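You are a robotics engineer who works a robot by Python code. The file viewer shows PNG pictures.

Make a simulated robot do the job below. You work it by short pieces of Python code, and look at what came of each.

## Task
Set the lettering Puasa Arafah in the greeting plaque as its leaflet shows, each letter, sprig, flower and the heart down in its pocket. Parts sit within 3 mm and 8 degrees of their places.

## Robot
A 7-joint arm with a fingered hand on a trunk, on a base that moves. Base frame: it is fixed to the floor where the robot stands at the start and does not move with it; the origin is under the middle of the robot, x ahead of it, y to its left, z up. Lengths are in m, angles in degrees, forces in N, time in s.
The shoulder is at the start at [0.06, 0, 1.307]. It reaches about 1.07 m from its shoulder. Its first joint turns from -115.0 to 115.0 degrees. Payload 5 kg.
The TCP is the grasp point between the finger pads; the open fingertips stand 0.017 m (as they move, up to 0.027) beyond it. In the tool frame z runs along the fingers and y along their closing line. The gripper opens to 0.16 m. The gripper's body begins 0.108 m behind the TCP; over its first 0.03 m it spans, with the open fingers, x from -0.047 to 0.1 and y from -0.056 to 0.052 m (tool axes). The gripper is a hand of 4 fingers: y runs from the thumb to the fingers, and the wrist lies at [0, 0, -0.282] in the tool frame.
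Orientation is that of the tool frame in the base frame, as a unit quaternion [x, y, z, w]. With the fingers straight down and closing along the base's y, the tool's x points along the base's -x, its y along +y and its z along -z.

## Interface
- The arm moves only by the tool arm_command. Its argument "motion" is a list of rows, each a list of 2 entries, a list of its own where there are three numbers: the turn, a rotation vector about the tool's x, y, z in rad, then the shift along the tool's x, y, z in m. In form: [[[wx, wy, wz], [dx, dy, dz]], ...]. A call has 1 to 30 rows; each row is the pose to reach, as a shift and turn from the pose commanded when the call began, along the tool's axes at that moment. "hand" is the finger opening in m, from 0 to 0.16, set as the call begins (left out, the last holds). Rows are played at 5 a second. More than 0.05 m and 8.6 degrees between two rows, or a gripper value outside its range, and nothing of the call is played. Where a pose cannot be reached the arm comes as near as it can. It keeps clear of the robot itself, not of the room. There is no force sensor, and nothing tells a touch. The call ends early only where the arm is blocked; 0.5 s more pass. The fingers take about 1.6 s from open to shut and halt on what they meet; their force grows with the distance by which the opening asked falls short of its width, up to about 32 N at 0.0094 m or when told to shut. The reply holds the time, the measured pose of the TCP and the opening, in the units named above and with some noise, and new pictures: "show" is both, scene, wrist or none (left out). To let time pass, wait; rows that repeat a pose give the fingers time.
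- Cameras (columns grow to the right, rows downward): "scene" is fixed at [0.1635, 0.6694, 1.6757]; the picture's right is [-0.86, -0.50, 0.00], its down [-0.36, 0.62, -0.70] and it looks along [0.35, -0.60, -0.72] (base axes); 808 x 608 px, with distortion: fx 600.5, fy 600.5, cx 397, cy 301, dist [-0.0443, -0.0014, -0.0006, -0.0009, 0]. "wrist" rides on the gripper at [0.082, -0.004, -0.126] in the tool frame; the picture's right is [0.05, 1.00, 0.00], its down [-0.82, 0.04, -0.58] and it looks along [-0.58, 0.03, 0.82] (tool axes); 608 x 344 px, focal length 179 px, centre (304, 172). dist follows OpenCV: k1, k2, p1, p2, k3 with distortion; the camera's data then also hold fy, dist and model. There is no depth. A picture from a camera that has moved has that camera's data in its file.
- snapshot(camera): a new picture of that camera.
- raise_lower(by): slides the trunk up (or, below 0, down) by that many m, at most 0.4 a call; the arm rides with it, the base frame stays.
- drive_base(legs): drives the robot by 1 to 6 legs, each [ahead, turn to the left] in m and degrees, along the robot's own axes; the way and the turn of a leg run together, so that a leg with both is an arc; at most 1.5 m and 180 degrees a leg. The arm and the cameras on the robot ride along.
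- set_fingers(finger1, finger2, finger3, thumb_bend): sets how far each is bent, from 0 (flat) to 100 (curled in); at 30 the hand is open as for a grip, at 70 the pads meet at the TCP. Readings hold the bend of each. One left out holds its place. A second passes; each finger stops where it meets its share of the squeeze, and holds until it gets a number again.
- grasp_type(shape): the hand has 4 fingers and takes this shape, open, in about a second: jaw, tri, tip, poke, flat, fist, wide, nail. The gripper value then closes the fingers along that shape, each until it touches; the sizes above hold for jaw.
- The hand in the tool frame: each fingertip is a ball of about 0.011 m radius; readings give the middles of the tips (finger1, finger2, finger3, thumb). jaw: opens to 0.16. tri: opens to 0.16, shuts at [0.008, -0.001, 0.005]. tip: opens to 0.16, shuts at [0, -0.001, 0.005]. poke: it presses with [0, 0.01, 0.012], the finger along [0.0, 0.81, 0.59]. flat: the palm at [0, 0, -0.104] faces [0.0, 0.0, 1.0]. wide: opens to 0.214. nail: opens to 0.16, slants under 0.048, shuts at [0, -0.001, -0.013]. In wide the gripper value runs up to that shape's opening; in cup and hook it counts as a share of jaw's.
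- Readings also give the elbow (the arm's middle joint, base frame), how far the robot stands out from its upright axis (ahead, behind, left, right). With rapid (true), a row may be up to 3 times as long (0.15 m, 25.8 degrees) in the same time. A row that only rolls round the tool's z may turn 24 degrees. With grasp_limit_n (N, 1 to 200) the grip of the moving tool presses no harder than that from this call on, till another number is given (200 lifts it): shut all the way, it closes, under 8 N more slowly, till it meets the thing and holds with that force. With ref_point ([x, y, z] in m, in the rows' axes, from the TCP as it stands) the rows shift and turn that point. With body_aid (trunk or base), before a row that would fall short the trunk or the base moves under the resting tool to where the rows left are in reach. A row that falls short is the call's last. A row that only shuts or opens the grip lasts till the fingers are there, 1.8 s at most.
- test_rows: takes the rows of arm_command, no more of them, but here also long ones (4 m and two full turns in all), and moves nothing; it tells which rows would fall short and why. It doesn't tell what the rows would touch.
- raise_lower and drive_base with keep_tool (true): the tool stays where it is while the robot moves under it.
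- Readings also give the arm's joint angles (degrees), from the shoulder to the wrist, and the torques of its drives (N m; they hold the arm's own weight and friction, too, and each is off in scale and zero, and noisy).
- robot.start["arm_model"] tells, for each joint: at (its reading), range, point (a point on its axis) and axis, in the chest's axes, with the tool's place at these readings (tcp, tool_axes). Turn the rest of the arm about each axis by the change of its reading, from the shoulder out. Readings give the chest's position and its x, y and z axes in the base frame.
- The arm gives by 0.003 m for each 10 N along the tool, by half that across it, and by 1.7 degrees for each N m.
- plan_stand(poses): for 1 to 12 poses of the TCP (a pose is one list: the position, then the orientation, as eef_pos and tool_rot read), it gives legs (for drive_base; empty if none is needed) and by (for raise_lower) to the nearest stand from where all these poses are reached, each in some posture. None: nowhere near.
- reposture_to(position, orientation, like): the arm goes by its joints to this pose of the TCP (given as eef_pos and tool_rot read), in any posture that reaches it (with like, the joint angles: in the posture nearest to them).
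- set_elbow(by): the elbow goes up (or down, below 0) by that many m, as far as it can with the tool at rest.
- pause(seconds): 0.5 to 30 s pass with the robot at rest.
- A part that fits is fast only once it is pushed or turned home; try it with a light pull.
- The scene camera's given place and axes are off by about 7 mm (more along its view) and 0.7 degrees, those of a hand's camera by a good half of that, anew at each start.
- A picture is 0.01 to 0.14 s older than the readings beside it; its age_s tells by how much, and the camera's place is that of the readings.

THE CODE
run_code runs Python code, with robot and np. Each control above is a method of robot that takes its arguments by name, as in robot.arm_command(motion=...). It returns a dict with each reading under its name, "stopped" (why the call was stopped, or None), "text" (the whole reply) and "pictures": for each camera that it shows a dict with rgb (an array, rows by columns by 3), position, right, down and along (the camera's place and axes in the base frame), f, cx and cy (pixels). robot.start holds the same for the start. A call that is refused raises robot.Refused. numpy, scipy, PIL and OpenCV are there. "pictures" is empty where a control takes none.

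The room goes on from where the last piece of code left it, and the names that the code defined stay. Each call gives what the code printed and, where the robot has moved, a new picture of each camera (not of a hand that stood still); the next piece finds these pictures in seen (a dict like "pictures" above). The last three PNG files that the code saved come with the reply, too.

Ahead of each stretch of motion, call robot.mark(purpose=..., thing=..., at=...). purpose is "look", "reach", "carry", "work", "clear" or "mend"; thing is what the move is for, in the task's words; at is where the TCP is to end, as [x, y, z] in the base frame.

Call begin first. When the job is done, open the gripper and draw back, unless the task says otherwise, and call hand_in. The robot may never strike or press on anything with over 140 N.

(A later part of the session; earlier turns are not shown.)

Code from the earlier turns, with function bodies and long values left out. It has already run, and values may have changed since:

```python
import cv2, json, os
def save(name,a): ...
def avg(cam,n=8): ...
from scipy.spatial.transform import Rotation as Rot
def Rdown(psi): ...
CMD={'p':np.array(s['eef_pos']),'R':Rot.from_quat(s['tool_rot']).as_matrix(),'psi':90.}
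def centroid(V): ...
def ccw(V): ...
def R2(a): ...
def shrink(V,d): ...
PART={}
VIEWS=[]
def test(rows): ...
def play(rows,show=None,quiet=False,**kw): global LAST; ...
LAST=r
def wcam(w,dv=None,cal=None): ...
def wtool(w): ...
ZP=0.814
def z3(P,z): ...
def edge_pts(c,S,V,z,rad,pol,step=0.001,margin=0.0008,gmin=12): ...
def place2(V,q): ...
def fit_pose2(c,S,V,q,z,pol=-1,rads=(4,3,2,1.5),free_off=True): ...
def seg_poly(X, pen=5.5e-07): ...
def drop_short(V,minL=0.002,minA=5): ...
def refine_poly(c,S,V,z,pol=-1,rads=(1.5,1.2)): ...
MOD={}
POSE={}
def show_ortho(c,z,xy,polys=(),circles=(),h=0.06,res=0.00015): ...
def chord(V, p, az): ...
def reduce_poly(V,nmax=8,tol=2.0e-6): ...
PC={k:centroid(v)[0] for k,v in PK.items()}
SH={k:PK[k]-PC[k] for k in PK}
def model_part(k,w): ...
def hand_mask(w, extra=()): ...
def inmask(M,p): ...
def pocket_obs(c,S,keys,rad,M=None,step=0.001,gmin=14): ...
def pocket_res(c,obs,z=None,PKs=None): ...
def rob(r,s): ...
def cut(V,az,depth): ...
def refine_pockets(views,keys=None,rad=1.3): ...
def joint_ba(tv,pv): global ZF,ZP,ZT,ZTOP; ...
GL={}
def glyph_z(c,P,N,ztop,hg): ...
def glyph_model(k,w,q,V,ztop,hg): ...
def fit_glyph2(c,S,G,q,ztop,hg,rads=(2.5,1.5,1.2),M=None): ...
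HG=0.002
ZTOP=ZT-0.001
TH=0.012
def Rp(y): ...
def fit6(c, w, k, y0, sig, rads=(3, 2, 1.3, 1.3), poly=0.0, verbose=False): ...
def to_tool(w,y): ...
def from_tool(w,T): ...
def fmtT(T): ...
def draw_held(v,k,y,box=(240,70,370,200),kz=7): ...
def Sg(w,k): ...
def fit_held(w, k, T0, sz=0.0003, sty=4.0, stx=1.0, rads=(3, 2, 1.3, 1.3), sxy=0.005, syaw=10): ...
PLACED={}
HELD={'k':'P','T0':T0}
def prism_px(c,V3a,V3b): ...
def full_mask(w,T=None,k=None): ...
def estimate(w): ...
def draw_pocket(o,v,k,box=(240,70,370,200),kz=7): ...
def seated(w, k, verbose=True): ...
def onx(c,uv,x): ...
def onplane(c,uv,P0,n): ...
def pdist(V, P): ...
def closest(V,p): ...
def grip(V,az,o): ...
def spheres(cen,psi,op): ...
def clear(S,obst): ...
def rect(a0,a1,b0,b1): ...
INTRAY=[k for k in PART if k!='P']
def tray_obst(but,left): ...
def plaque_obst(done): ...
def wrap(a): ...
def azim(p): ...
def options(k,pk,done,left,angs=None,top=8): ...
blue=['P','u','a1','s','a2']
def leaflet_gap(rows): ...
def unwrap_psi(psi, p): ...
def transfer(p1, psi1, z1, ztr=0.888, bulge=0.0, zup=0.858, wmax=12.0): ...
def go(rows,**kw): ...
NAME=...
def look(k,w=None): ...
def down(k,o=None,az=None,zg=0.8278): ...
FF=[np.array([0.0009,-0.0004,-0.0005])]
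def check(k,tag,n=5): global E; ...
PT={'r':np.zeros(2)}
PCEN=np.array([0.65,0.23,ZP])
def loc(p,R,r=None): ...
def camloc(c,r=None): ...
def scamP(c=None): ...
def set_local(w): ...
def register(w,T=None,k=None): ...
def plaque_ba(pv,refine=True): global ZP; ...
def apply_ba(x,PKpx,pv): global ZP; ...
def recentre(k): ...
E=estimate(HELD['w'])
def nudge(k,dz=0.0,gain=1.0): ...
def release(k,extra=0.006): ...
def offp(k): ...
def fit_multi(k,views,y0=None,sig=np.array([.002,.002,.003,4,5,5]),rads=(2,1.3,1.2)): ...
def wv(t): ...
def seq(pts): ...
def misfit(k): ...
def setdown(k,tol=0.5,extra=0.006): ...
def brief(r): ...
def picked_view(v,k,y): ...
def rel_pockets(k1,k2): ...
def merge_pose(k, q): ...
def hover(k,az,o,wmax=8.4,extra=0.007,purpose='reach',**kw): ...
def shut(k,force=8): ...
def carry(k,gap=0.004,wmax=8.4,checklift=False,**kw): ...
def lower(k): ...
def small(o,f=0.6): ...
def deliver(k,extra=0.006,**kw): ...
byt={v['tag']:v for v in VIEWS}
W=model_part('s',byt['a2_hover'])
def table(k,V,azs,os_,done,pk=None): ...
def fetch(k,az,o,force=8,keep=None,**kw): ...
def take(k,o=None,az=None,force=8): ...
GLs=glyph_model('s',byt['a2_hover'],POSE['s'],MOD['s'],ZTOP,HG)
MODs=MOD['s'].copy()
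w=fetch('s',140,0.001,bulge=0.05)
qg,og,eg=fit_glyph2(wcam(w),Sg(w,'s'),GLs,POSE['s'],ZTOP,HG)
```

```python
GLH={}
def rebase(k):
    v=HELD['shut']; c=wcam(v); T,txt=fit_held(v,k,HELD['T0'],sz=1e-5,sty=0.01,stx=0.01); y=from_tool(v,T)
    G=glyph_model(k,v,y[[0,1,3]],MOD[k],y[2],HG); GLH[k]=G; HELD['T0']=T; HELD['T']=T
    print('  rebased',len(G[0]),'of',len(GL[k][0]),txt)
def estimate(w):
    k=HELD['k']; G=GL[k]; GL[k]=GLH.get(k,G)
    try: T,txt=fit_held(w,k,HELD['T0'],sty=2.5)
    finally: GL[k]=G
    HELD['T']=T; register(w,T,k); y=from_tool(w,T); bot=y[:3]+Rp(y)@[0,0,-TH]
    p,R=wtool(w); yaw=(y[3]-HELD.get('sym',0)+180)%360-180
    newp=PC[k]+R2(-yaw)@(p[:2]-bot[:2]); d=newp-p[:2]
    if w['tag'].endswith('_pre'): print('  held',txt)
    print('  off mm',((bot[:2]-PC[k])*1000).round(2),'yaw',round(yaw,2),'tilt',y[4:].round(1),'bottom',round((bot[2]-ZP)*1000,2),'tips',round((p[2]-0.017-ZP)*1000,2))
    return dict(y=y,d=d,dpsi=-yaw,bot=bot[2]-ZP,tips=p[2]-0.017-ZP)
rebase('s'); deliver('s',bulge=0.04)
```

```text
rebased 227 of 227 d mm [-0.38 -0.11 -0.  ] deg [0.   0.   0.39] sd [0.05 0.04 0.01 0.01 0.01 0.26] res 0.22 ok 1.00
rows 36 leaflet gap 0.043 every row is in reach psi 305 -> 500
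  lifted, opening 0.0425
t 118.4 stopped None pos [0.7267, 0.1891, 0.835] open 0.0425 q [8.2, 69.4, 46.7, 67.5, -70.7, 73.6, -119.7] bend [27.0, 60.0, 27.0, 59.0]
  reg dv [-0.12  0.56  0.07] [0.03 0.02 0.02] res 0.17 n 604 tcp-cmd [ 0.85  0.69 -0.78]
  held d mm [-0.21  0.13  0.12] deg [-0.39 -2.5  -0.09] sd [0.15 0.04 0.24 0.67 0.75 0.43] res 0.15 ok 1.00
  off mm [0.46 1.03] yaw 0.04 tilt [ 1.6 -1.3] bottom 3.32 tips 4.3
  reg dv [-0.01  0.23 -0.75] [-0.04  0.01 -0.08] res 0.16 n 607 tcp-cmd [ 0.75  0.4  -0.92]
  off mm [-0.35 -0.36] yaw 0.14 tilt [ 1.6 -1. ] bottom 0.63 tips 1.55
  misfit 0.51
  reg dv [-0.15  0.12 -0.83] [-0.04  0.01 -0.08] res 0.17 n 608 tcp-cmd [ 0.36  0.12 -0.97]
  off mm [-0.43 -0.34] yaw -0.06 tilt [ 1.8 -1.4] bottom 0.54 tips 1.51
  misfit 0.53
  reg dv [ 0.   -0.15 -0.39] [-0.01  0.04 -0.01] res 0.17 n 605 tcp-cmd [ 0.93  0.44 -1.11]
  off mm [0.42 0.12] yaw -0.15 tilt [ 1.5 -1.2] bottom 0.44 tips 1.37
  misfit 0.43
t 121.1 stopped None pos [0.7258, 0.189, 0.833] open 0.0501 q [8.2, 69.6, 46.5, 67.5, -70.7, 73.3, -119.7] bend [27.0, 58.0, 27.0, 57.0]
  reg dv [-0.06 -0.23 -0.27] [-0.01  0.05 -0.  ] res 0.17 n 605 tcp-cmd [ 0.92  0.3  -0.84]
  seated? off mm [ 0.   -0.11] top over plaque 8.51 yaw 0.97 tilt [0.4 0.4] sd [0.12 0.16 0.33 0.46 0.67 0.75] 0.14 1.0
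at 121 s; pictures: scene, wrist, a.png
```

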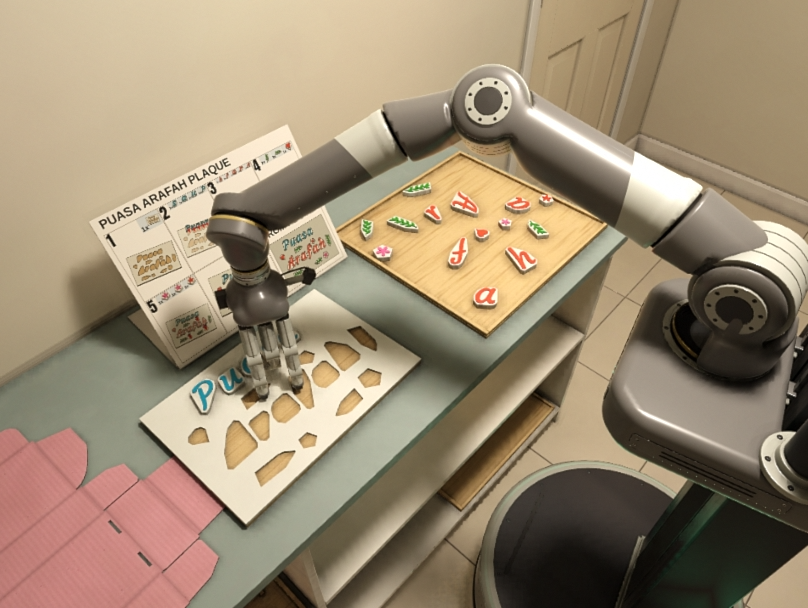

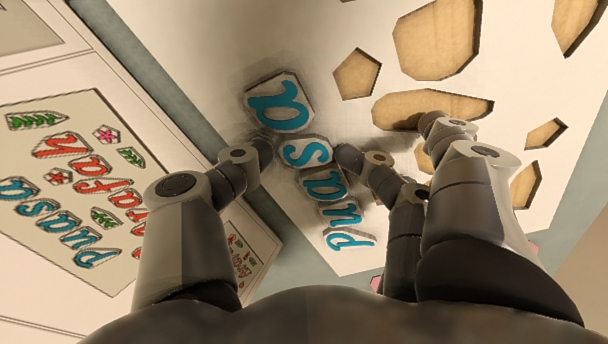

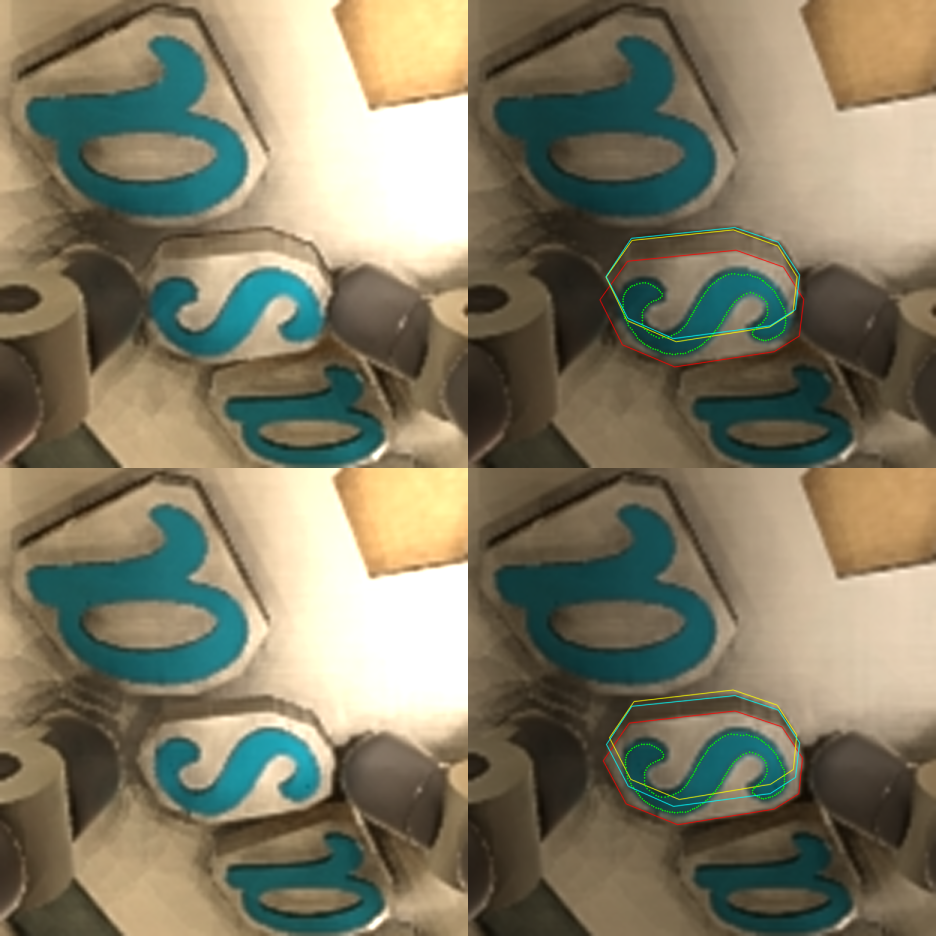

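```python
def setdown(k,tol=0.6,extra=0.006):
    o=lower(k); print('  misfit',round(misfit(k),2))
    for i in range(2):
        if misfit(k)<tol: break
        o=nudge(k,gain=0.7); print('  misfit',round(misfit(k),2))
    if misfit(k)<tol: o=np.vstack([o,release(k,extra)])
    return o
import io,contextlib,itertools
def best_opts(k,pk,done,left,top=3,angs=None):
    with contextlib.redirect_stdout(io.StringIO()): return options(k,pk,done,left,angs,top)
def show_opts(k,pk,done,left,top=3,angs=None):
    for o in best_opts(k,pk,done,left,top,angs):
        g=o[2]; print('  %s>%s c%.1f a%d az%d o%.0f ang%.0f w%.0f m%.0f/%.0f rel %d>%d clr %s'%(k,pk,o[0],o[1],g['az'],g['o']*1e3,g['ang'],g['w']*1e3,g['m'][0]*1e3,g['m'][1]*1e3,o[4],o[5],' '.join('%.0f%s'%(c[0]*1e3,c[1]) for c in o[3])))
reds=['A','r','a3','f','a4','h']
for k in reds:
    print(k,'alone'); show_opts(k,k,blue,INTRAY,4)
    print(k,'last'); show_opts(k,k,blue+[x for x in reds if x!=k],INTRAY,2)
for k,pk in(('a3','a4'),('a4','a3')): print(k,'last'); show_opts(k,pk,blue+[x for x in reds if x!=pk],INTRAY,2)
```

```text
A alone
  A>A c1.9 a-162 az39 o4 ang3 w52 m9/3 rel -88>6 clr 5r 50 5a4 40P
  A>A c3.9 a-162 az66 o2 ang15 w51 m3/12 rel -61>33 clr 19r 50 45a4 50
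  A>A c4.6 a-162 az177 o10 ang9 w66 m2/2 rel 49>145 clr 10r 18P -4sp2 50
  A>A c4.8 a-162 az123 o-4 ang12 w89 m2/2 rel -3>91 clr 26heart 29u 8sp2 50
A last
  A>A c4.4 a-162 az30 o6 ang7 w53 m12/0 rel -97>-2 clr 3r 1r -4a4 27P
  A>A c4.6 a-162 az177 o10 ang9 w66 m2/2 rel 49>145 clr 10r 11r -4sp2 50
r alone
  r>r c2.8 a4 az69 o-10 ang5 w36 m5/2 rel 101>40 clr 6A 50 -9sp3 38P
  r>r c3.6 a4 az246 o10 ang4 w36 m0/4 rel -81>-142 clr 4A 50 -9A 50
  r>r c5.5 a4 az117 o4 ang13 w55 m0/2 rel 149>88 clr 26A 50 5f 50
  r>r c5.9 a4 az36 o-4 ang4 w35 m0/16 rel 67>7 clr 8A 39P -5sp3 -5P
r last
  r>r c7.4 a4 az345 o4 ang17 w49 m3/4 rel 16>-44 clr 35sp2 7A -9sp2 -5P
  r>r c7.6 a4 az315 o-6 ang5 w60 m0/0 rel -12>-73 clr 20sp2 4A -9sp2 -5u
a3 alone
  a3>a3 c0.9 a-54 az171 o0 ang4 w48 m13/6 rel 136>145 clr 13rim 36a1 15rim 50
  a3>a3 c1.0 a-54 az78 o2 ang3 w47 m3/11 rel 43>52 clr 5rim 50 6rim 47P
  a3>a3 c1.0 a-54 az258 o-2 ang3 w47 m11/3 rel -136>-127 clr 7rim 50 -1rim 50
  a3>a3 c1.9 a-54 az129 o0 ang3 w61 m0/3 rel 94>103 clr 7rim 42a1 16rim 50
a3 last
  a3>a3 c0.9 a-54 az171 o0 ang4 w48 m13/6 rel 136>145 clr 13rim 13f 15rim 50
  a3>a3 c3.8 a-54 az132 o0 ang7 w61 m0/1 rel 97>106 clr 7rim 1f 17rim 25A
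f alone
  f>f c3.6 a138 az228 o0 ang5 w33 m8/10 rel 31>-153 clr 50heart 48a1 1sp3 50
  f>f c5.2 a138 az57 o0 ang20 w34 m6/3 rel -140>35 clr 46heart 50 -9h 3u
  f>f c5.6 a138 az153 o-2 ang15 w91 m2/3 rel -43>131 clr 15heart 11s 8heart 50
  f>f c6.3 a138 az255 o0 ang20 w38 m2/0 rel 57>-126 clr 33heart 50 29rim 50
f last
  f>f c5.6 a138 az153 o-2 ang15 w91 m2/3 rel -43>131 clr 15heart 11s 8heart 44a3
  f>f c8.6 a138 az333 o2 ang14 w91 m3/2 rel 136>-48 clr 14heart 10s 11a3 -5a2
a4 alone
  a4>a4 c1.9 a94 az258 o-2 ang3 w47 m12/2 rel 37>-120 clr 27sp1 50 14A 50
  a4>a4 c2.2 a94 az78 o2 ang3 w47 m2/12 rel -142>59 clr 28sp1 50 9sp1 49a1
  a4>a4 c2.8 a94 az231 o-2 ang1 w47 m0/7 rel 10>-147 clr 11sp1 50 7rim 50
  a4>a4 c3.3 a94 az171 o0 ang3 w48 m13/8 rel -49>152 clr 12fls 36a2 -2rim 50
a4 last
  a4>a4 c3.3 a94 az171 o0 ang3 w48 m13/8 rel -49>152 clr 12fls 4f -2rim 50
  a4>a4 c4.8 a94 az351 o0 ang4 w48 m7/13 rel 130>-27 clr 8fls 6f 6fls -5s
h alone
  h>h c2.2 a-12 az249 o0 ang10 w42 m16/27 rel -85>-123 clr 37rim 50 -3sp1 50
  h>h c2.3 a-12 az72 o0 ang10 w42 m26/15 rel 97>59 clr 39rim 50 4a3 28s
  h>h c4.8 a-12 az117 o2 ang20 w61 m3/5 rel 141>103 clr 25rim 50 -4a3 50
  h>h c4.8 a-12 az297 o-2 ang20 w61 m5/3 rel -38>-76 clr 25rim 50 -9sp1 50
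h last
  h>h c5.1 a-12 az333 o4 ang18 w74 m3/8 rel -2>-39 clr 8rim 12a4 -9heart 8a2
  h>h c6.5 a-12 az0 o0 ang13 w74 m2/4 rel 24>-12 clr 3rim 15a2 -6heart -5a2
a3 last
  a3>a4 c2.1 a-54 az168 o0 ang6 w48 m15/8 rel 133>149 clr 14rim 6f 16rim 50
  a3>a4 c2.2 a-54 az309 o0 ang2 w61 m4/0 rel -85>-69 clr 6rim 1h 6rim 3a2
a4 last
  a4>a3 c2.0 a94 az171 o0 ang3 w48 m13/8 rel -49>145 clr 12fls 13f -2rim 50
  a4>a3 c4.8 a94 az351 o0 ang4 w48 m7/13 rel 130>-34 clr 8fls 11f 6fls -5u
at 121 s; pictures: none, as the robot has not moved
```

```python
byt={v['tag']:v for v in VIEWS}
print('r'); table('r',shrink(SH['r'],0.0003),(48,54,60,66,72),(-0.011,-0.009,-0.007,-0.005),blue)
INTRAY.remove('r')
print('A after r'); table('A',shrink(SH['A'],0.0003),(24,27,30,33,36),(0.004,0.006,0.008,0.010),blue+['r']); INTRAY.append('r')
print('f'); table('f',shrink(SH['f'],0.0003),(48,52,56,228,232),(-0.004,-0.002,0,0.002,0.004),blue)
print('h'); table('h',shrink(SH['h'],0.0003),(64,68,72,248,252),(-0.002,0,0.002),blue)
```

```text
r
48 o-11 ang 21 sk 7 w35 m0/3 c4/42/3 | o-9 ang 13 sk 4 w35 m0/5 c4/43/5 | o-7 ang 10 sk 1 w35 m0/7 c5/44/6 | o-5 ang 22 sk 3 w34 m0/9 c5/46/8
54 o-11 ang 21 sk 6 w36 m0/0 c3/45/13 | o-9 ang 18 sk 3 w36 m0/2 c3/47/14 | o-7 ang 16 sk 1 w35 m1/4 c4/49/16 | o-5 ang 16 sk 1 w34 m3/6 c4/50/18
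60 o-11 ang  8 sk 0 w37 m0/0 c3/49/22 | o-9 ang 18 sk 3 w36 m2/0 c3/50/24 | o-7 ang 26 sk 5 w35 m4/1 c3/50/26 | o-5 ang 26 sk 5 w34 m6/3 c4/50/28
66 o-11 ang  4 sk 1 w37 m3/1 c5/50/32 | o-9 ang  7 sk 1 w36 m5/0 c4/50/34 | o-7 ang 19 sk 4 w36 m7/0 c3/50/36 | o-5 ang 32 sk 7 w35 m9/0 c3/50/38
72 o-11 ang  9 sk 3 w37 m5/4 c8/50/42 | o-9 ang  9 sk 3 w37 m7/2 c7/50/44 | o-7 ang  9 sk 3 w37 m9/0 c5/50/45 | o-5 ang 20 sk 6 w36 m11/0 c4/50/47
A after r
24 o+4 ang 12 sk 0 w53 m17/0 c40/3/17 | o+6 ang 20 sk 2 w53 m15/0 c41/5/18 | o+8 ang 32 sk 4 w51 m13/0 c42/7/20 | o+10 ang 38 sk 5 w50 m11/1 c44/9/22
27 o+4 ang 10 sk 2 w53 m15/0 c41/1/21 | o+6 ang 11 sk 1 w53 m13/0 c43/3/23 | o+8 ang 22 sk 3 w52 m11/0 c44/5/24 | o+10 ang 34 sk 5 w51 m9/0 c46/7/26
30 o+4 ang 10 sk 3 w53 m13/0 c43/-1/26 | o+6 ang  6 sk 1 w53 m11/0 c45/1/27 | o+8 ang 13 sk 2 w52 m9/0 c46/3/29 | o+10 ang 24 sk 4 w52 m7/0 c48/4/31
33 o+4 ang 10 sk 2 w53 m12/2 c45/-3/31 | o+6 ang  8 sk 2 w53 m10/0 c47/-2/32 | o+8 ang  4 sk 0 w53 m8/0 c49/0/34 | o+10 ang 15 sk 2 w52 m6/0 c50/2/36
36 o+4 ang  6 sk 1 w52 m10/4 c48/-6/36 | o+6 ang  6 sk 1 w52 m8/2 c49/-4/37 | o+8 ang  5 sk 1 w53 m6/0 c50/-2/39 | o+10 ang  6 sk 1 w53 m4/0 c50/-0/40
f
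48 o-4 ang  6 sk 1 w34 m14/3 c50/42/-5 | o-2 ang  6 sk 1 w33 m12/5 c50/44/-5 | o+0 ang  6 sk 1 w33 m10/7 c50/45/-5 | o+2 ang  6 sk 1 w33 m8/9 c50/47/-5 | o+4 ang  6 sk 1 w33 m6/11 c48/48/-4
52 o-4 ang 13 sk 4 w34 m12/0 c50/45/-5 | o-2 ang 13 sk 4 w34 m10/3 c50/46/-4 | o+0 ang 13 sk 4 w33 m8/5 c50/48/-3 | o+2 ang 13 sk 4 w33 m6/7 c48/49/-2 | o+4 ang 13 sk 4 w33 m4/9 c46/50/-0
56 o-4 ang 11 sk 4 w34 m10/0 c50/47/-1 | o-2 ang 19 sk 7 w34 m8/0 c49/49/-0 | o+0 ang 19 sk 7 w34 m6/2 c47/50/1 | o+2 ang 19 sk 7 w34 m4/5 c45/50/3 | o+4 ang 19 sk 7 w34 m2/7 c43/50/4
228 o-4 ang  6 sk 1 w33 m11/6 c46/50/50 | o-2 ang  6 sk 1 w33 m9/8 c48/50/50 | o+0 ang  6 sk 1 w33 m7/10 c50/48/50 | o+2 ang  6 sk 1 w33 m5/12 c50/47/50 | o+4 ang  6 sk 1 w34 m3/14 c50/45/50
232 o-4 ang 12 sk 4 w33 m9/4 c44/50/50 | o-2 ang 12 sk 4 w33 m7/6 c46/50/50 | o+0 ang 12 sk 4 w33 m5/8 c48/50/50 | o+2 ang 12 sk 4 w34 m3/10 c50/49/50 | o+4 ang 12 sk 4 w34 m1/12 c50/47/50
h
64 o-2 ang 18 sk 4 w42 m31/17 c35/50/15 | o+0 ang 18 sk 4 w42 m29/15 c33/50/17 | o+2 ang 18 sk 4 w43 m27/13 c32/50/19
68 o-2 ang 12 sk 2 w41 m29/15 c38/50/20 | o+0 ang 12 sk 2 w42 m27/17 c36/50/22 | o+2 ang 12 sk 2 w43 m25/15 c34/50/24
72 o-2 ang 10 sk 0 w41 m27/13 c40/50/26 | o+0 ang 10 sk 0 w42 m25/15 c39/50/28 | o+2 ang 10 sk 0 w42 m23/17 c37/50/30
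248 o-2 ang 11 sk 1 w43 m16/25 c35/50/50 | o+0 ang 11 sk 1 w42 m17/27 c37/50/50 | o+2 ang 11 sk 1 w41 m15/29 c38/50/50
252 o-2 ang 11 sk 1 w43 m17/23 c38/50/50 | o+0 ang 11 sk 1 w42 m15/25 c38/50/50 | o+2 ang 11 sk 1 w41 m13/27 c37/50/50
at 121 s; pictures: none, as the robot has not moved
```

```python
w=fetch('r',69,-0.009,bulge=0.04)
sv=avg('scene',5)
def relv(k): v=[v for v in VIEWS if v['tag']==k+'_rel'][-1]; return (wcam(v),v,None)
for k in('a1','s'): PLACED[k]=fit_multi(k,[relv(k),(scamP(sv),sv,None)])
```

```text
rows 19 leaflet gap 0.055 every row is in reach psi 500 -> 433
t 125.9 stopped None pos [0.6695, -0.326, 0.8719] open 0.0428 q [48.6, 63.2, 38.4, 67.4, -59.0, 72.7, -101.2] bend [2.0, 59.0, 1.0, 59.0]
r pose [ 0.6614 -0.3205  4.6665] vs scene mm [-0.1  1.2] clearance 0.49 res 0.15 0.1 n 8
  normals [ 120. -179. -141. -112.  -76.  -13.   14.   69.] len [10.6  6.8 43.5  8.2  7.4 25.9  8.1 39.4]
  grip ang 2.9 skew 0.8 w 36.2 m [6.3 0. ] open 43.6 clear (np.float64(0.006087271471062498), 'A') spare (np.float64(-0.00835175720834854), 'sp3')
a1 off mm [ 0.26 -0.19] top 7.93 yaw -0.5 tilt [-0.3  0.7] sd [0.04 0.06 0.11 0.22 0.38 0.45] [288, 291]
s off mm [0.19 0.14] top 8.01 yaw 0.88 tilt [ 0.8 -0.1] sd [0.06 0.06 0.12 0.35 0.63 0.6 ] [227, 227]
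at 126 s; pictures: scene, wrist, a.png
```

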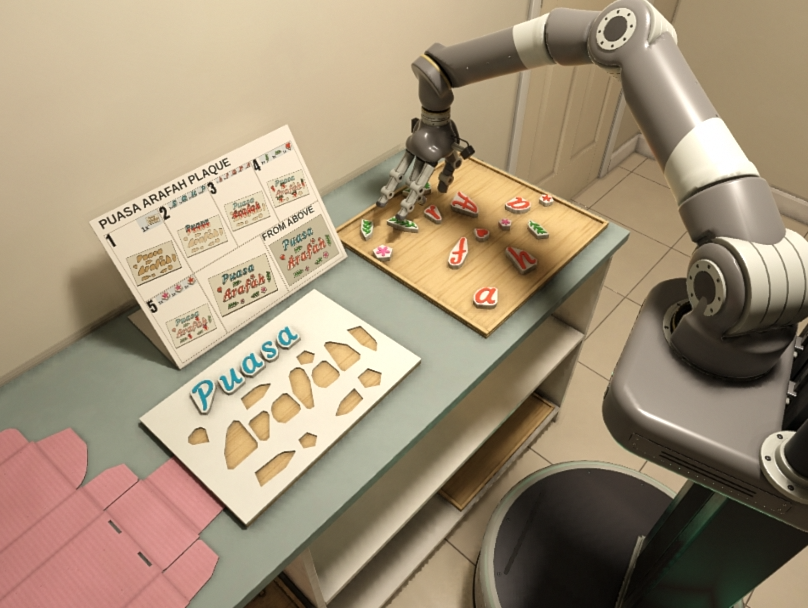

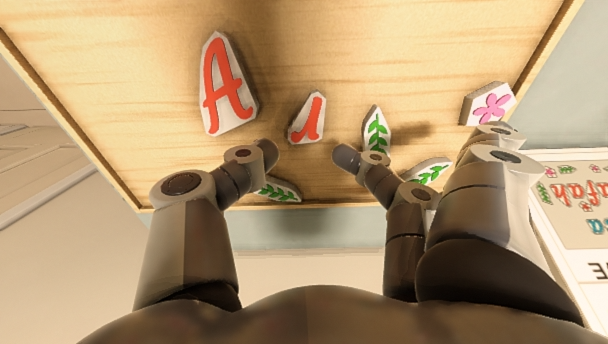

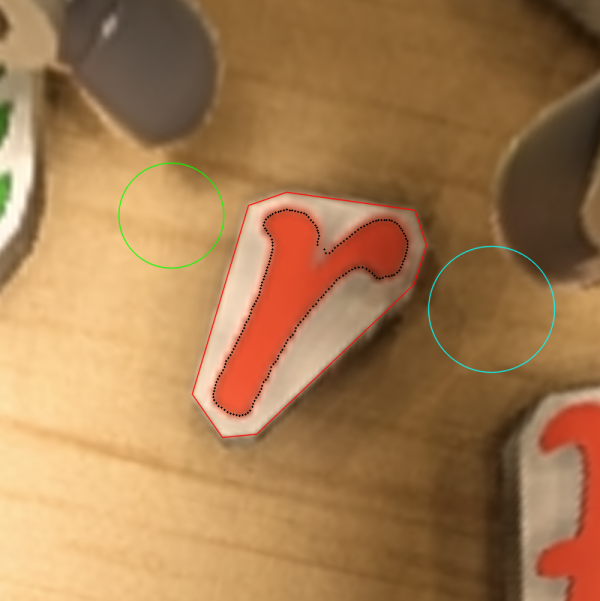

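```python
def ok_grip(k):
    T=HELD['T']; T0=HELD['T0']; ang=np.degrees(np.linalg.norm(Rot.from_matrix(T[1]@T0[1].T).as_rotvec()))
    return abs(LAST['opening']+0.0045-HELD['g']['w'])<0.003 and ang<6 and np.linalg.norm(T[0]-T0[0])<0.0025
if take('r',o=-0.0103) and ok_grip('r'):
    rebase('r'); deliver('r',bulge=0.02,checklift=True)
```

```text
grip ang 2.1 w 36.2 m [5.  1.2]
t 127.3 stopped None pos [0.6723, -0.3242, 0.8279] open 0.0428 q [47.7, 67.0, 37.1, 66.7, -59.2, 68.8, -99.7] bend [2.0, 59.0, 1.0, 59.0]
  at grip in tool mm [9.95 1.92 6.18] yaw -158.61 tilt(x,y) [-0.15  0.18] moved mm [ 1.31 -0.53  0.29] 0.11 res 0.16 1.0
  pinch now: ang 1.4 skew 0.3 m [5.2 0.6], off-centre -0.8 mm
t 128.6 stopped None pos [0.6723, -0.3241, 0.828] open 0.032 q [47.7, 67.0, 37.1, 66.8, -59.2, 68.7, -99.6] bend [15.0, 62.0, 12.0, 62.0]
  shut: width 36.1 reads 0.032 tips [0.0005, 0.0264, 0.0059] [0.0, -0.0284, 0.0042] 
   d mm [-0.18  0.61 -0.04] deg [-0.13 -1.33 -0.43] sd [0.16 0.05 0.28 0.6  0.79 0.19] res 0.17 ok 0.99
  rebased 211 of 207 d mm [-0.17  0.6  -0.  ] deg [ 0.   -0.   -0.64] sd [0.05 0.04 0.01 0.01 0.01 0.13] res 0.17 ok 0.99
rows 26 leaflet gap 0.072 every row is in reach psi 434 -> 428
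  lifted, opening 0.0318
t 134.7 stopped None pos [0.6479, 0.3141, 0.8363] open 0.0317 q [-4.7, 64.0, 40.5, 74.8, -62.5, 66.8, -33.0] bend [22.0, 62.0, 26.0, 62.0]
  reg dv [-0.04  0.26 -0.68] [-0.11 -0.11  0.15] res 0.18 n 1240 tcp-cmd [ 0.79  0.22 -1.86]
  held d mm [-0.17  0.17 -0.09] deg [ 0.23 -0.34 -0.27] sd [0.16 0.05 0.28 0.54 0.67 0.18] res 0.10 ok 0.98
  off mm [ 0.35 -0.16] yaw 0.22 tilt [-0.9 -0.2] bottom 3.05 tips 4.29
  reg dv [ 0.17 -0.05 -0.29] [-0.14 -0.06  0.05] res 0.18 n 1253 tcp-cmd [ 0.97  0.05 -1.16]
  off mm [-0.06 -0.27] yaw 0.22 tilt [-0.8 -0.1] bottom 1.22 tips 2.4
  misfit 0.31
t 137.0 stopped None pos [0.6474, 0.3143, 0.8337] open 0.0404 q [-4.7, 64.1, 40.4, 74.9, -62.6, 66.5, -32.8] bend [7.0, 60.0, 6.0, 60.0]
  reg dv [ 0.24  0.02 -0.38] [-0.14 -0.07  0.05] res 0.18 n 1271 tcp-cmd [ 1.05  0.2  -1.28]
  seated? off mm [-0.69  0.64] top over plaque 8.79 yaw 0.82 tilt [-0.8  0.7] sd [0.38 0.09 0.87 0.24 0.83 0.87] 0.15 0.99
at 137 s; pictures: scene, wrist, b.png, a.png
```

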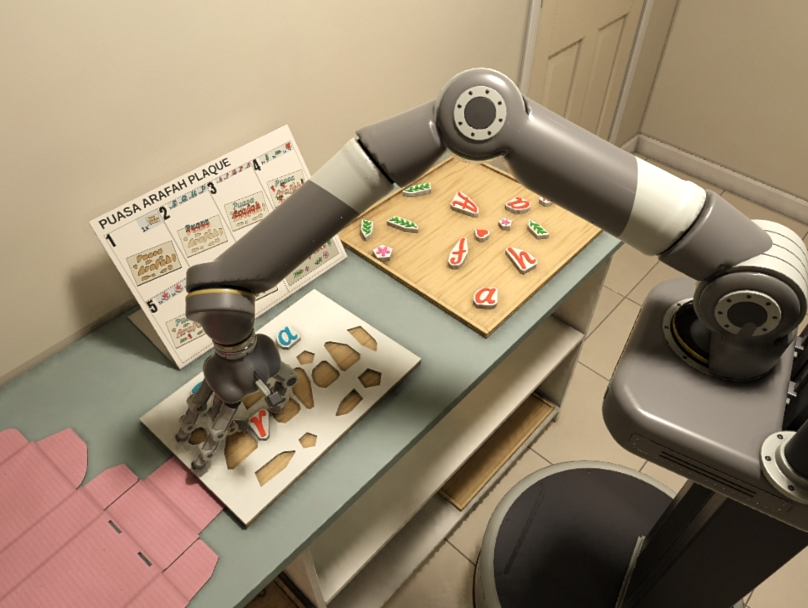

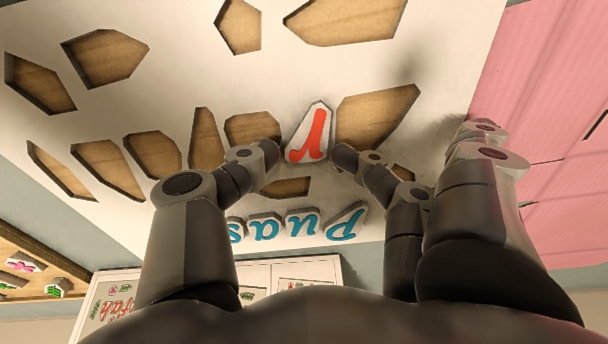

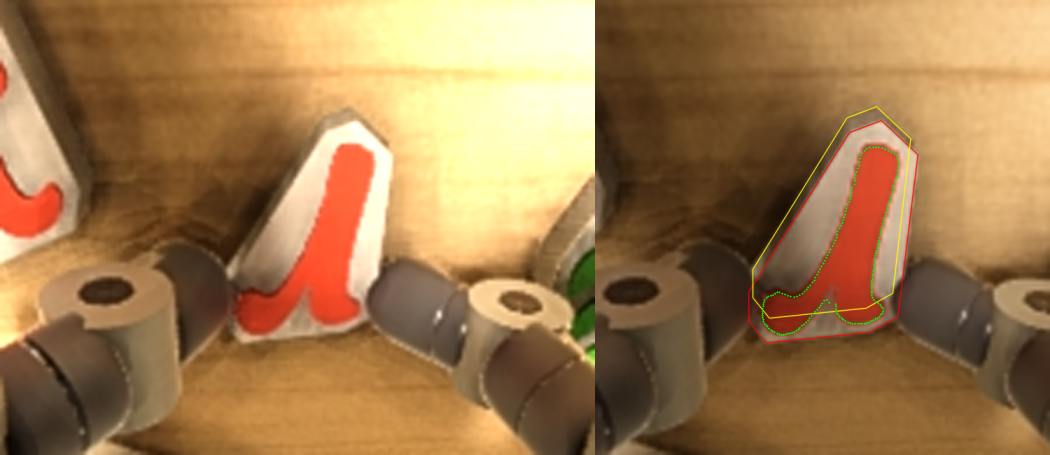

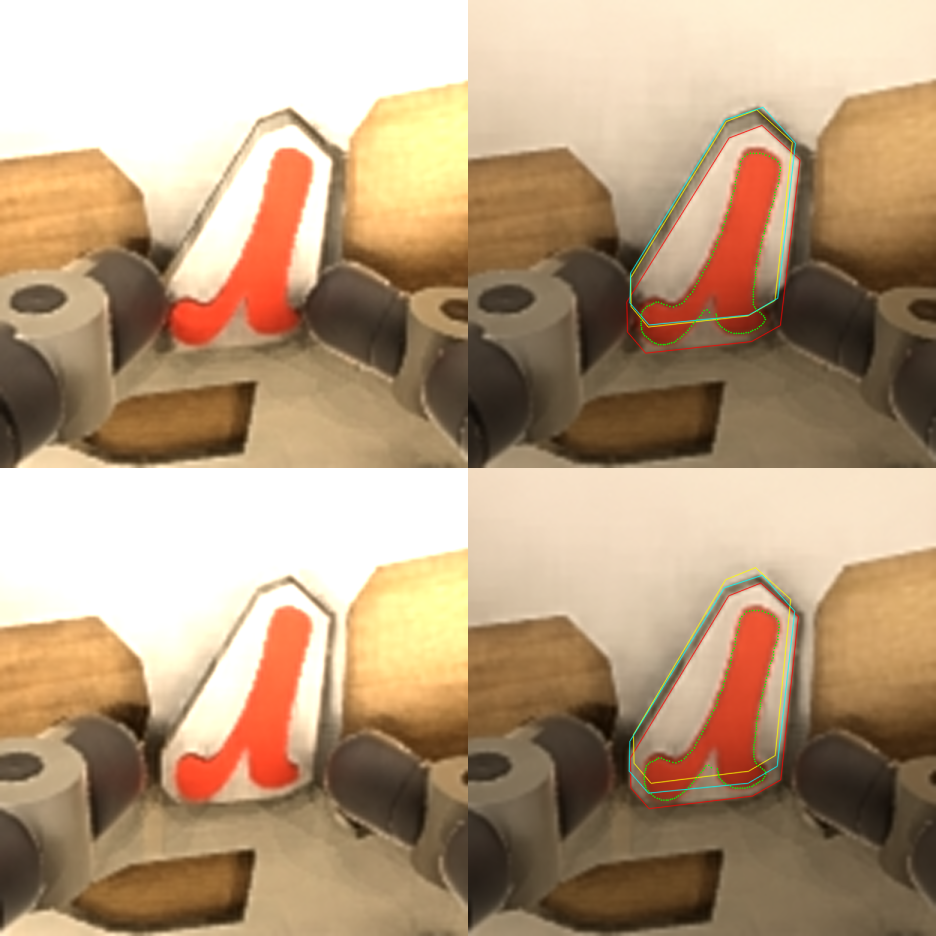

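```python
FF[0]=np.array([0.0008,0.0002,-0.0009])
w=fetch('A',29,0.006,bulge=0.0)
table('A',ccw(MOD['A']),(26,28,30,32),(0.004,0.005,0.006,0.007,0.008),list(PLACED))
```

```text
rows 33 leaflet gap 0.049 every row is in reach psi 428 -> 227
t 144.5 stopped None pos [0.6273, -0.3894, 0.8709] open 0.0587 q [37.2, 56.4, 4.7, 68.8, -22.1, 64.4, 83.6] bend [2.0, 55.0, 2.0, 55.0]
A pose [   0.6169   -0.3903 -162.0332] vs scene mm [-0.1 -0.1] clearance 0.38 res 0.13 0.09 n 8
  normals [ -65.    7.   37.   51.  126.  171. -138. -107.] len [ 8.9 18.7 46.2 29.8  8.9 50.  10.1 55.3]
  grip ang 8.5 skew 0.7 w 52.5 m [13.8  0. ] open 60.0 clear (np.float64(0.04414391324209442), 'a4') spare (np.float64(-0.005042617630660295), 'a4')
26 o+4 ang 12 sk 2 w53 m17/0 c41/2/20 | o+5 ang 11 sk 1 w53 m16/0 c42/3/20 | o+6 ang 12 sk 1 w52 m15/0 c42/4/21 | o+7 ang 17 sk 2 w52 m14/0 c43/5/22 | o+8 ang 23 sk 3 w51 m13/0 c44/6/23
28 o+4 ang 11 sk 2 w53 m16/0 c42/0/23 | o+5 ang 10 sk 1 w53 m15/0 c43/1/23 | o+6 ang  9 sk 0 w52 m14/0 c44/2/24 | o+7 ang 11 sk 1 w52 m13/0 c44/3/25 | o+8 ang 17 sk 2 w52 m12/0 c45/4/26
30 o+4 ang 12 sk 3 w52 m15/0 c43/-1/26 | o+5 ang  9 sk 2 w52 m14/0 c44/-0/27 | o+6 ang  8 sk 1 w52 m13/0 c45/1/27 | o+7 ang  7 sk 0 w52 m12/0 c46/2/28 | o+8 ang 11 sk 1 w52 m11/0 c47/3/29
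32 o+4 ang 13 sk 3 w52 m14/1 c45/-3/29 | o+5 ang 12 sk 3 w52 m13/0 c46/-2/30 | o+6 ang  7 sk 2 w52 m12/0 c46/-1/31 | o+7 ang  6 sk 1 w52 m11/0 c47/0/31 | o+8 ang  5 sk 0 w52 m10/0 c48/1/32
at 144 s; pictures: scene, wrist, a.png
```

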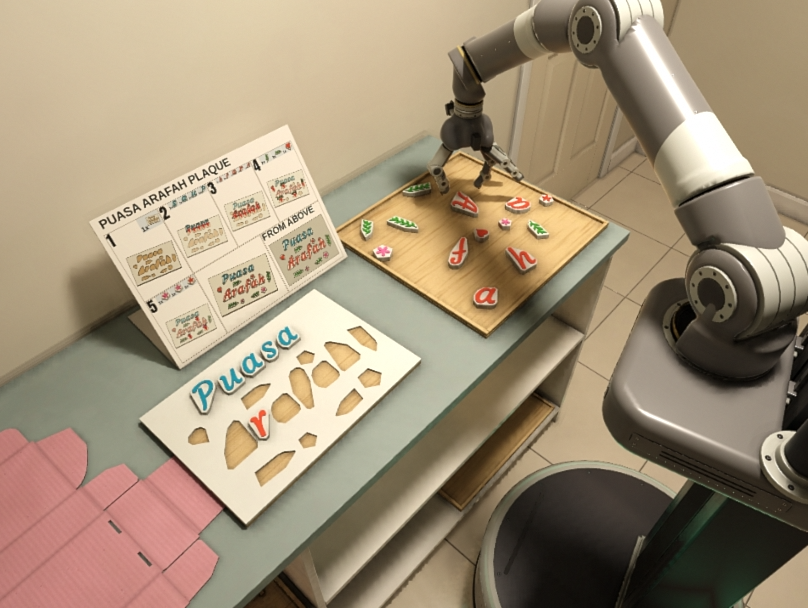

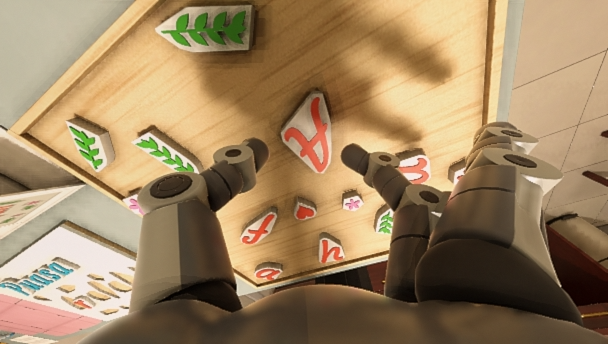

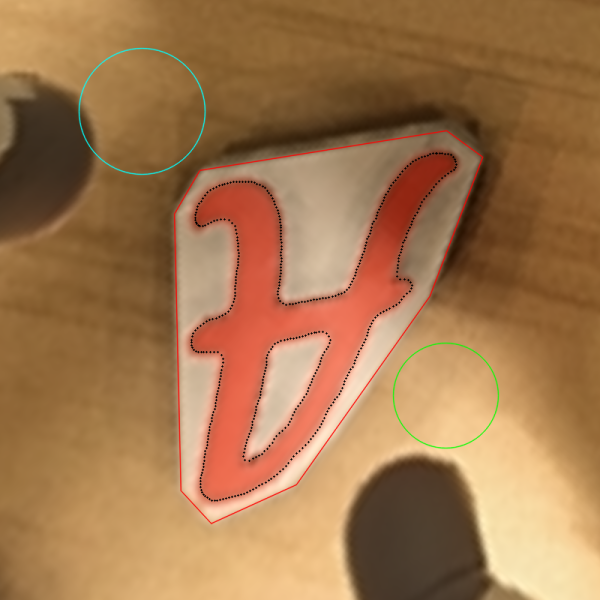

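```python
if take('A',o=0.007,az=30,force=10) and ok_grip('A'):
    rebase('A'); deliver('A',extra=0.005,checklift=True)
```

```text
grip ang 6.8 w 52.2 m [12.3  0. ]
t 145.9 stopped None pos [0.6258, -0.3919, 0.8269] open 0.0587 q [37.2, 60.5, 4.4, 68.0, -21.1, 60.5, 83.8] bend [2.0, 55.0, 2.0, 55.0]
  at grip in tool mm [-7.    5.44  6.08] yaw -119.75 tilt(x,y) [-0.15 -0.03] moved mm [-0.17 -0.63  0.06] 0.15 res 0.12 1.0
  pinch now: ang 7.0 skew 0.0 m [12.4  0. ], off-centre -0.7 mm
t 147.2 stopped None pos [0.6258, -0.3919, 0.8268] open 0.0467 q [37.2, 60.5, 4.4, 68.1, -21.1, 60.5, 83.9] bend [12.0, 58.0, 11.0, 58.0]
  shut: width 52.2 reads 0.0467 tips [0.0007, 0.0342, 0.0061] [-0.0007, -0.0355, 0.0039] 
   d mm [-0.12 -0.22 -0.62] deg [-0.24  0.63  0.23] sd [0.12 0.03 0.21 0.29 0.23 0.05] res 0.14 ok 0.99
  rebased 504 of 501 d mm [-0.44 -0.17 -0.  ] deg [0.   0.   0.23] sd [0.04 0.02 0.01 0.01 0.01 0.05] res 0.16 ok 0.98
rows 32 leaflet gap 0.069 every row is in reach psi 228 -> 390
  lifted, opening 0.0466
t 154.5 stopped None pos [0.6402, 0.3717, 0.8374] open 0.0466 q [-14.1, 64.6, 34.2, 68.2, -55.8, 67.8, 4.2] bend [27.0, 58.0, 24.0, 58.0]
  reg dv [ 0.31  0.36 -0.1 ] [-0.14 -0.15 -0.02] res 0.14 n 555 tcp-cmd [ 0.67  0.7  -1.75]
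  held d mm [0.05 0.23 0.12] deg [0.01 0.51 0.12] sd [0.12 0.03 0.2  0.28 0.22 0.05] res 0.13 ok 0.99
  off mm [0.02 0.52] yaw -0.37 tilt [-0.   0.1] bottom 3.91 tips 5.1
  reg dv [-0.14  0.46 -0.07] [-0.22 -0.12 -0.01] res 0.13 n 551 tcp-cmd [ 0.59  0.11 -1.85]
  off mm [-0.23 -0.74] yaw 0.11 tilt [ 0.1 -0.1] bottom 0.41 tips 1.6
  misfit 0.81
  reg dv [-0.18  0.29 -0.13] [-0.23 -0.11 -0.  ] res 0.13 n 550 tcp-cmd [ 0.44 -0.39 -1.89]
  off mm [-0.25 -0.72] yaw 0.12 tilt [ 0.1 -0.2] bottom 0.4 tips 1.55
  misfit 0.8
  reg dv [ 0.34  0.13 -0.22] [-0.06 -0.04  0.14] res 0.13 n 540 tcp-cmd [ 0.63  0.66 -1.91]
  off mm [0.13 0.82] yaw 0.15 tilt [ 0.1 -0.3] bottom 0.39 tips 1.54
  misfit 0.69
at 156 s; pictures: scene, wrist, b.png, a.png
```

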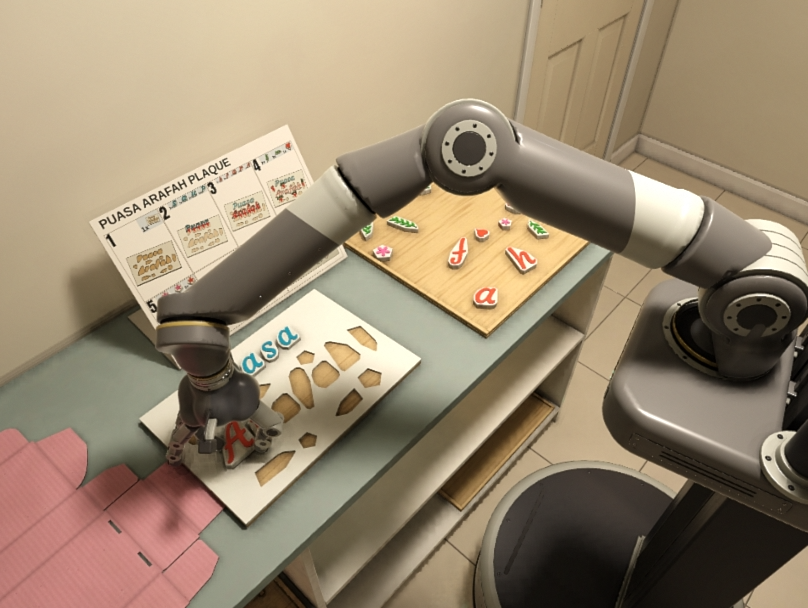

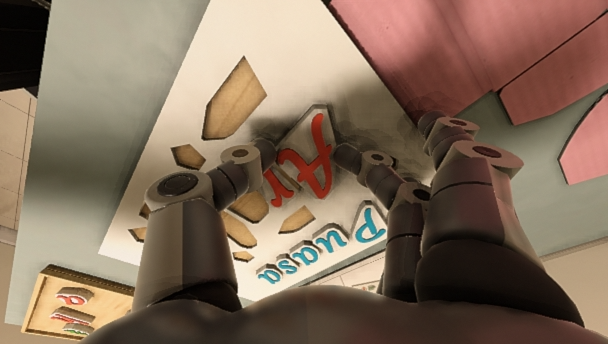

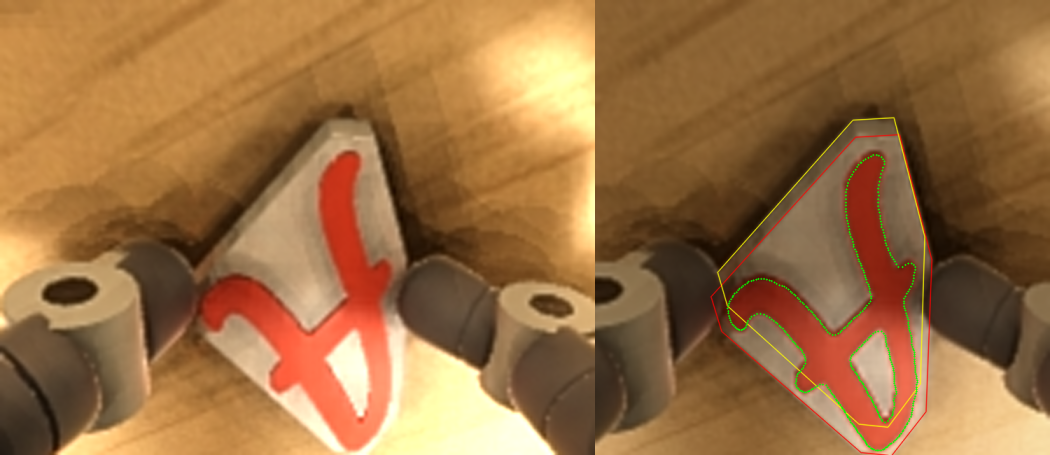

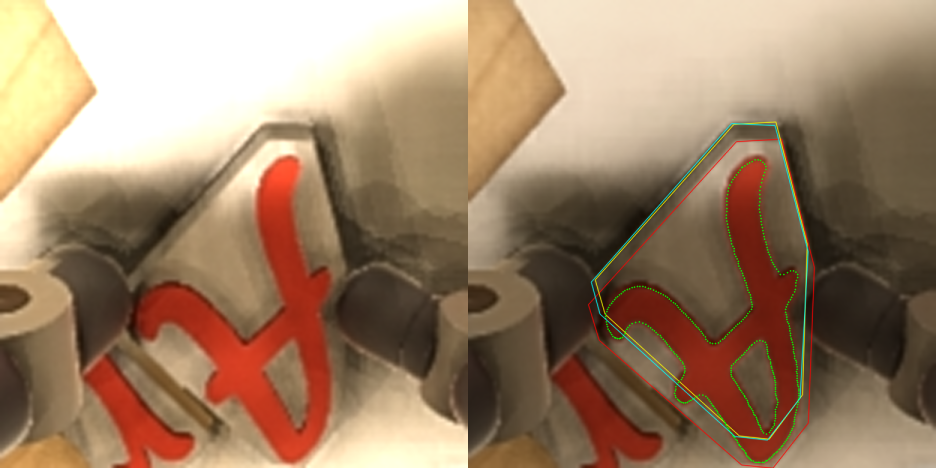

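```python
def finish(k,tol=0.6,extra=0.006,n=3):
    o=None
    for i in range(n):
        if misfit(k)<tol: break
        o=nudge(k,gain=0.75); print('  misfit',round(misfit(k),2))
    if misfit(k)<tol: o=release(k,extra)
    save('a.png',small(o))
finish('A',extra=0.005)
```

```text
reg dv [ 0.32  0.11 -0.55] [-0.14 -0.08  0.01] res 0.14 n 544 tcp-cmd [ 0.43  0.27 -1.87]
  off mm [-0.1  -0.18] yaw 0.17 tilt [ 0.2 -0.3] bottom 0.35 tips 1.57
  misfit 0.25
t 157.8 stopped None pos [0.6399, 0.3705, 0.8344] open 0.0565 q [-14.1, 64.8, 34.1, 68.4, -55.8, 67.3, 3.9] bend [27.0, 56.0, 24.0, 56.0]
  reg dv [ 0.3  -0.04 -0.5 ] [-0.12 -0.07  0.01] res 0.13 n 546 tcp-cmd [ 0.4   0.04 -1.82]
  seated? off mm [-0.54  0.32] top over plaque 8.37 yaw 0.38 tilt [ 0.8 -0.2] sd [0.1  0.11 0.24 0.05 0.3  0.2 ] 0.16 1.0
at 158 s; pictures: scene, wrist, a.png
```

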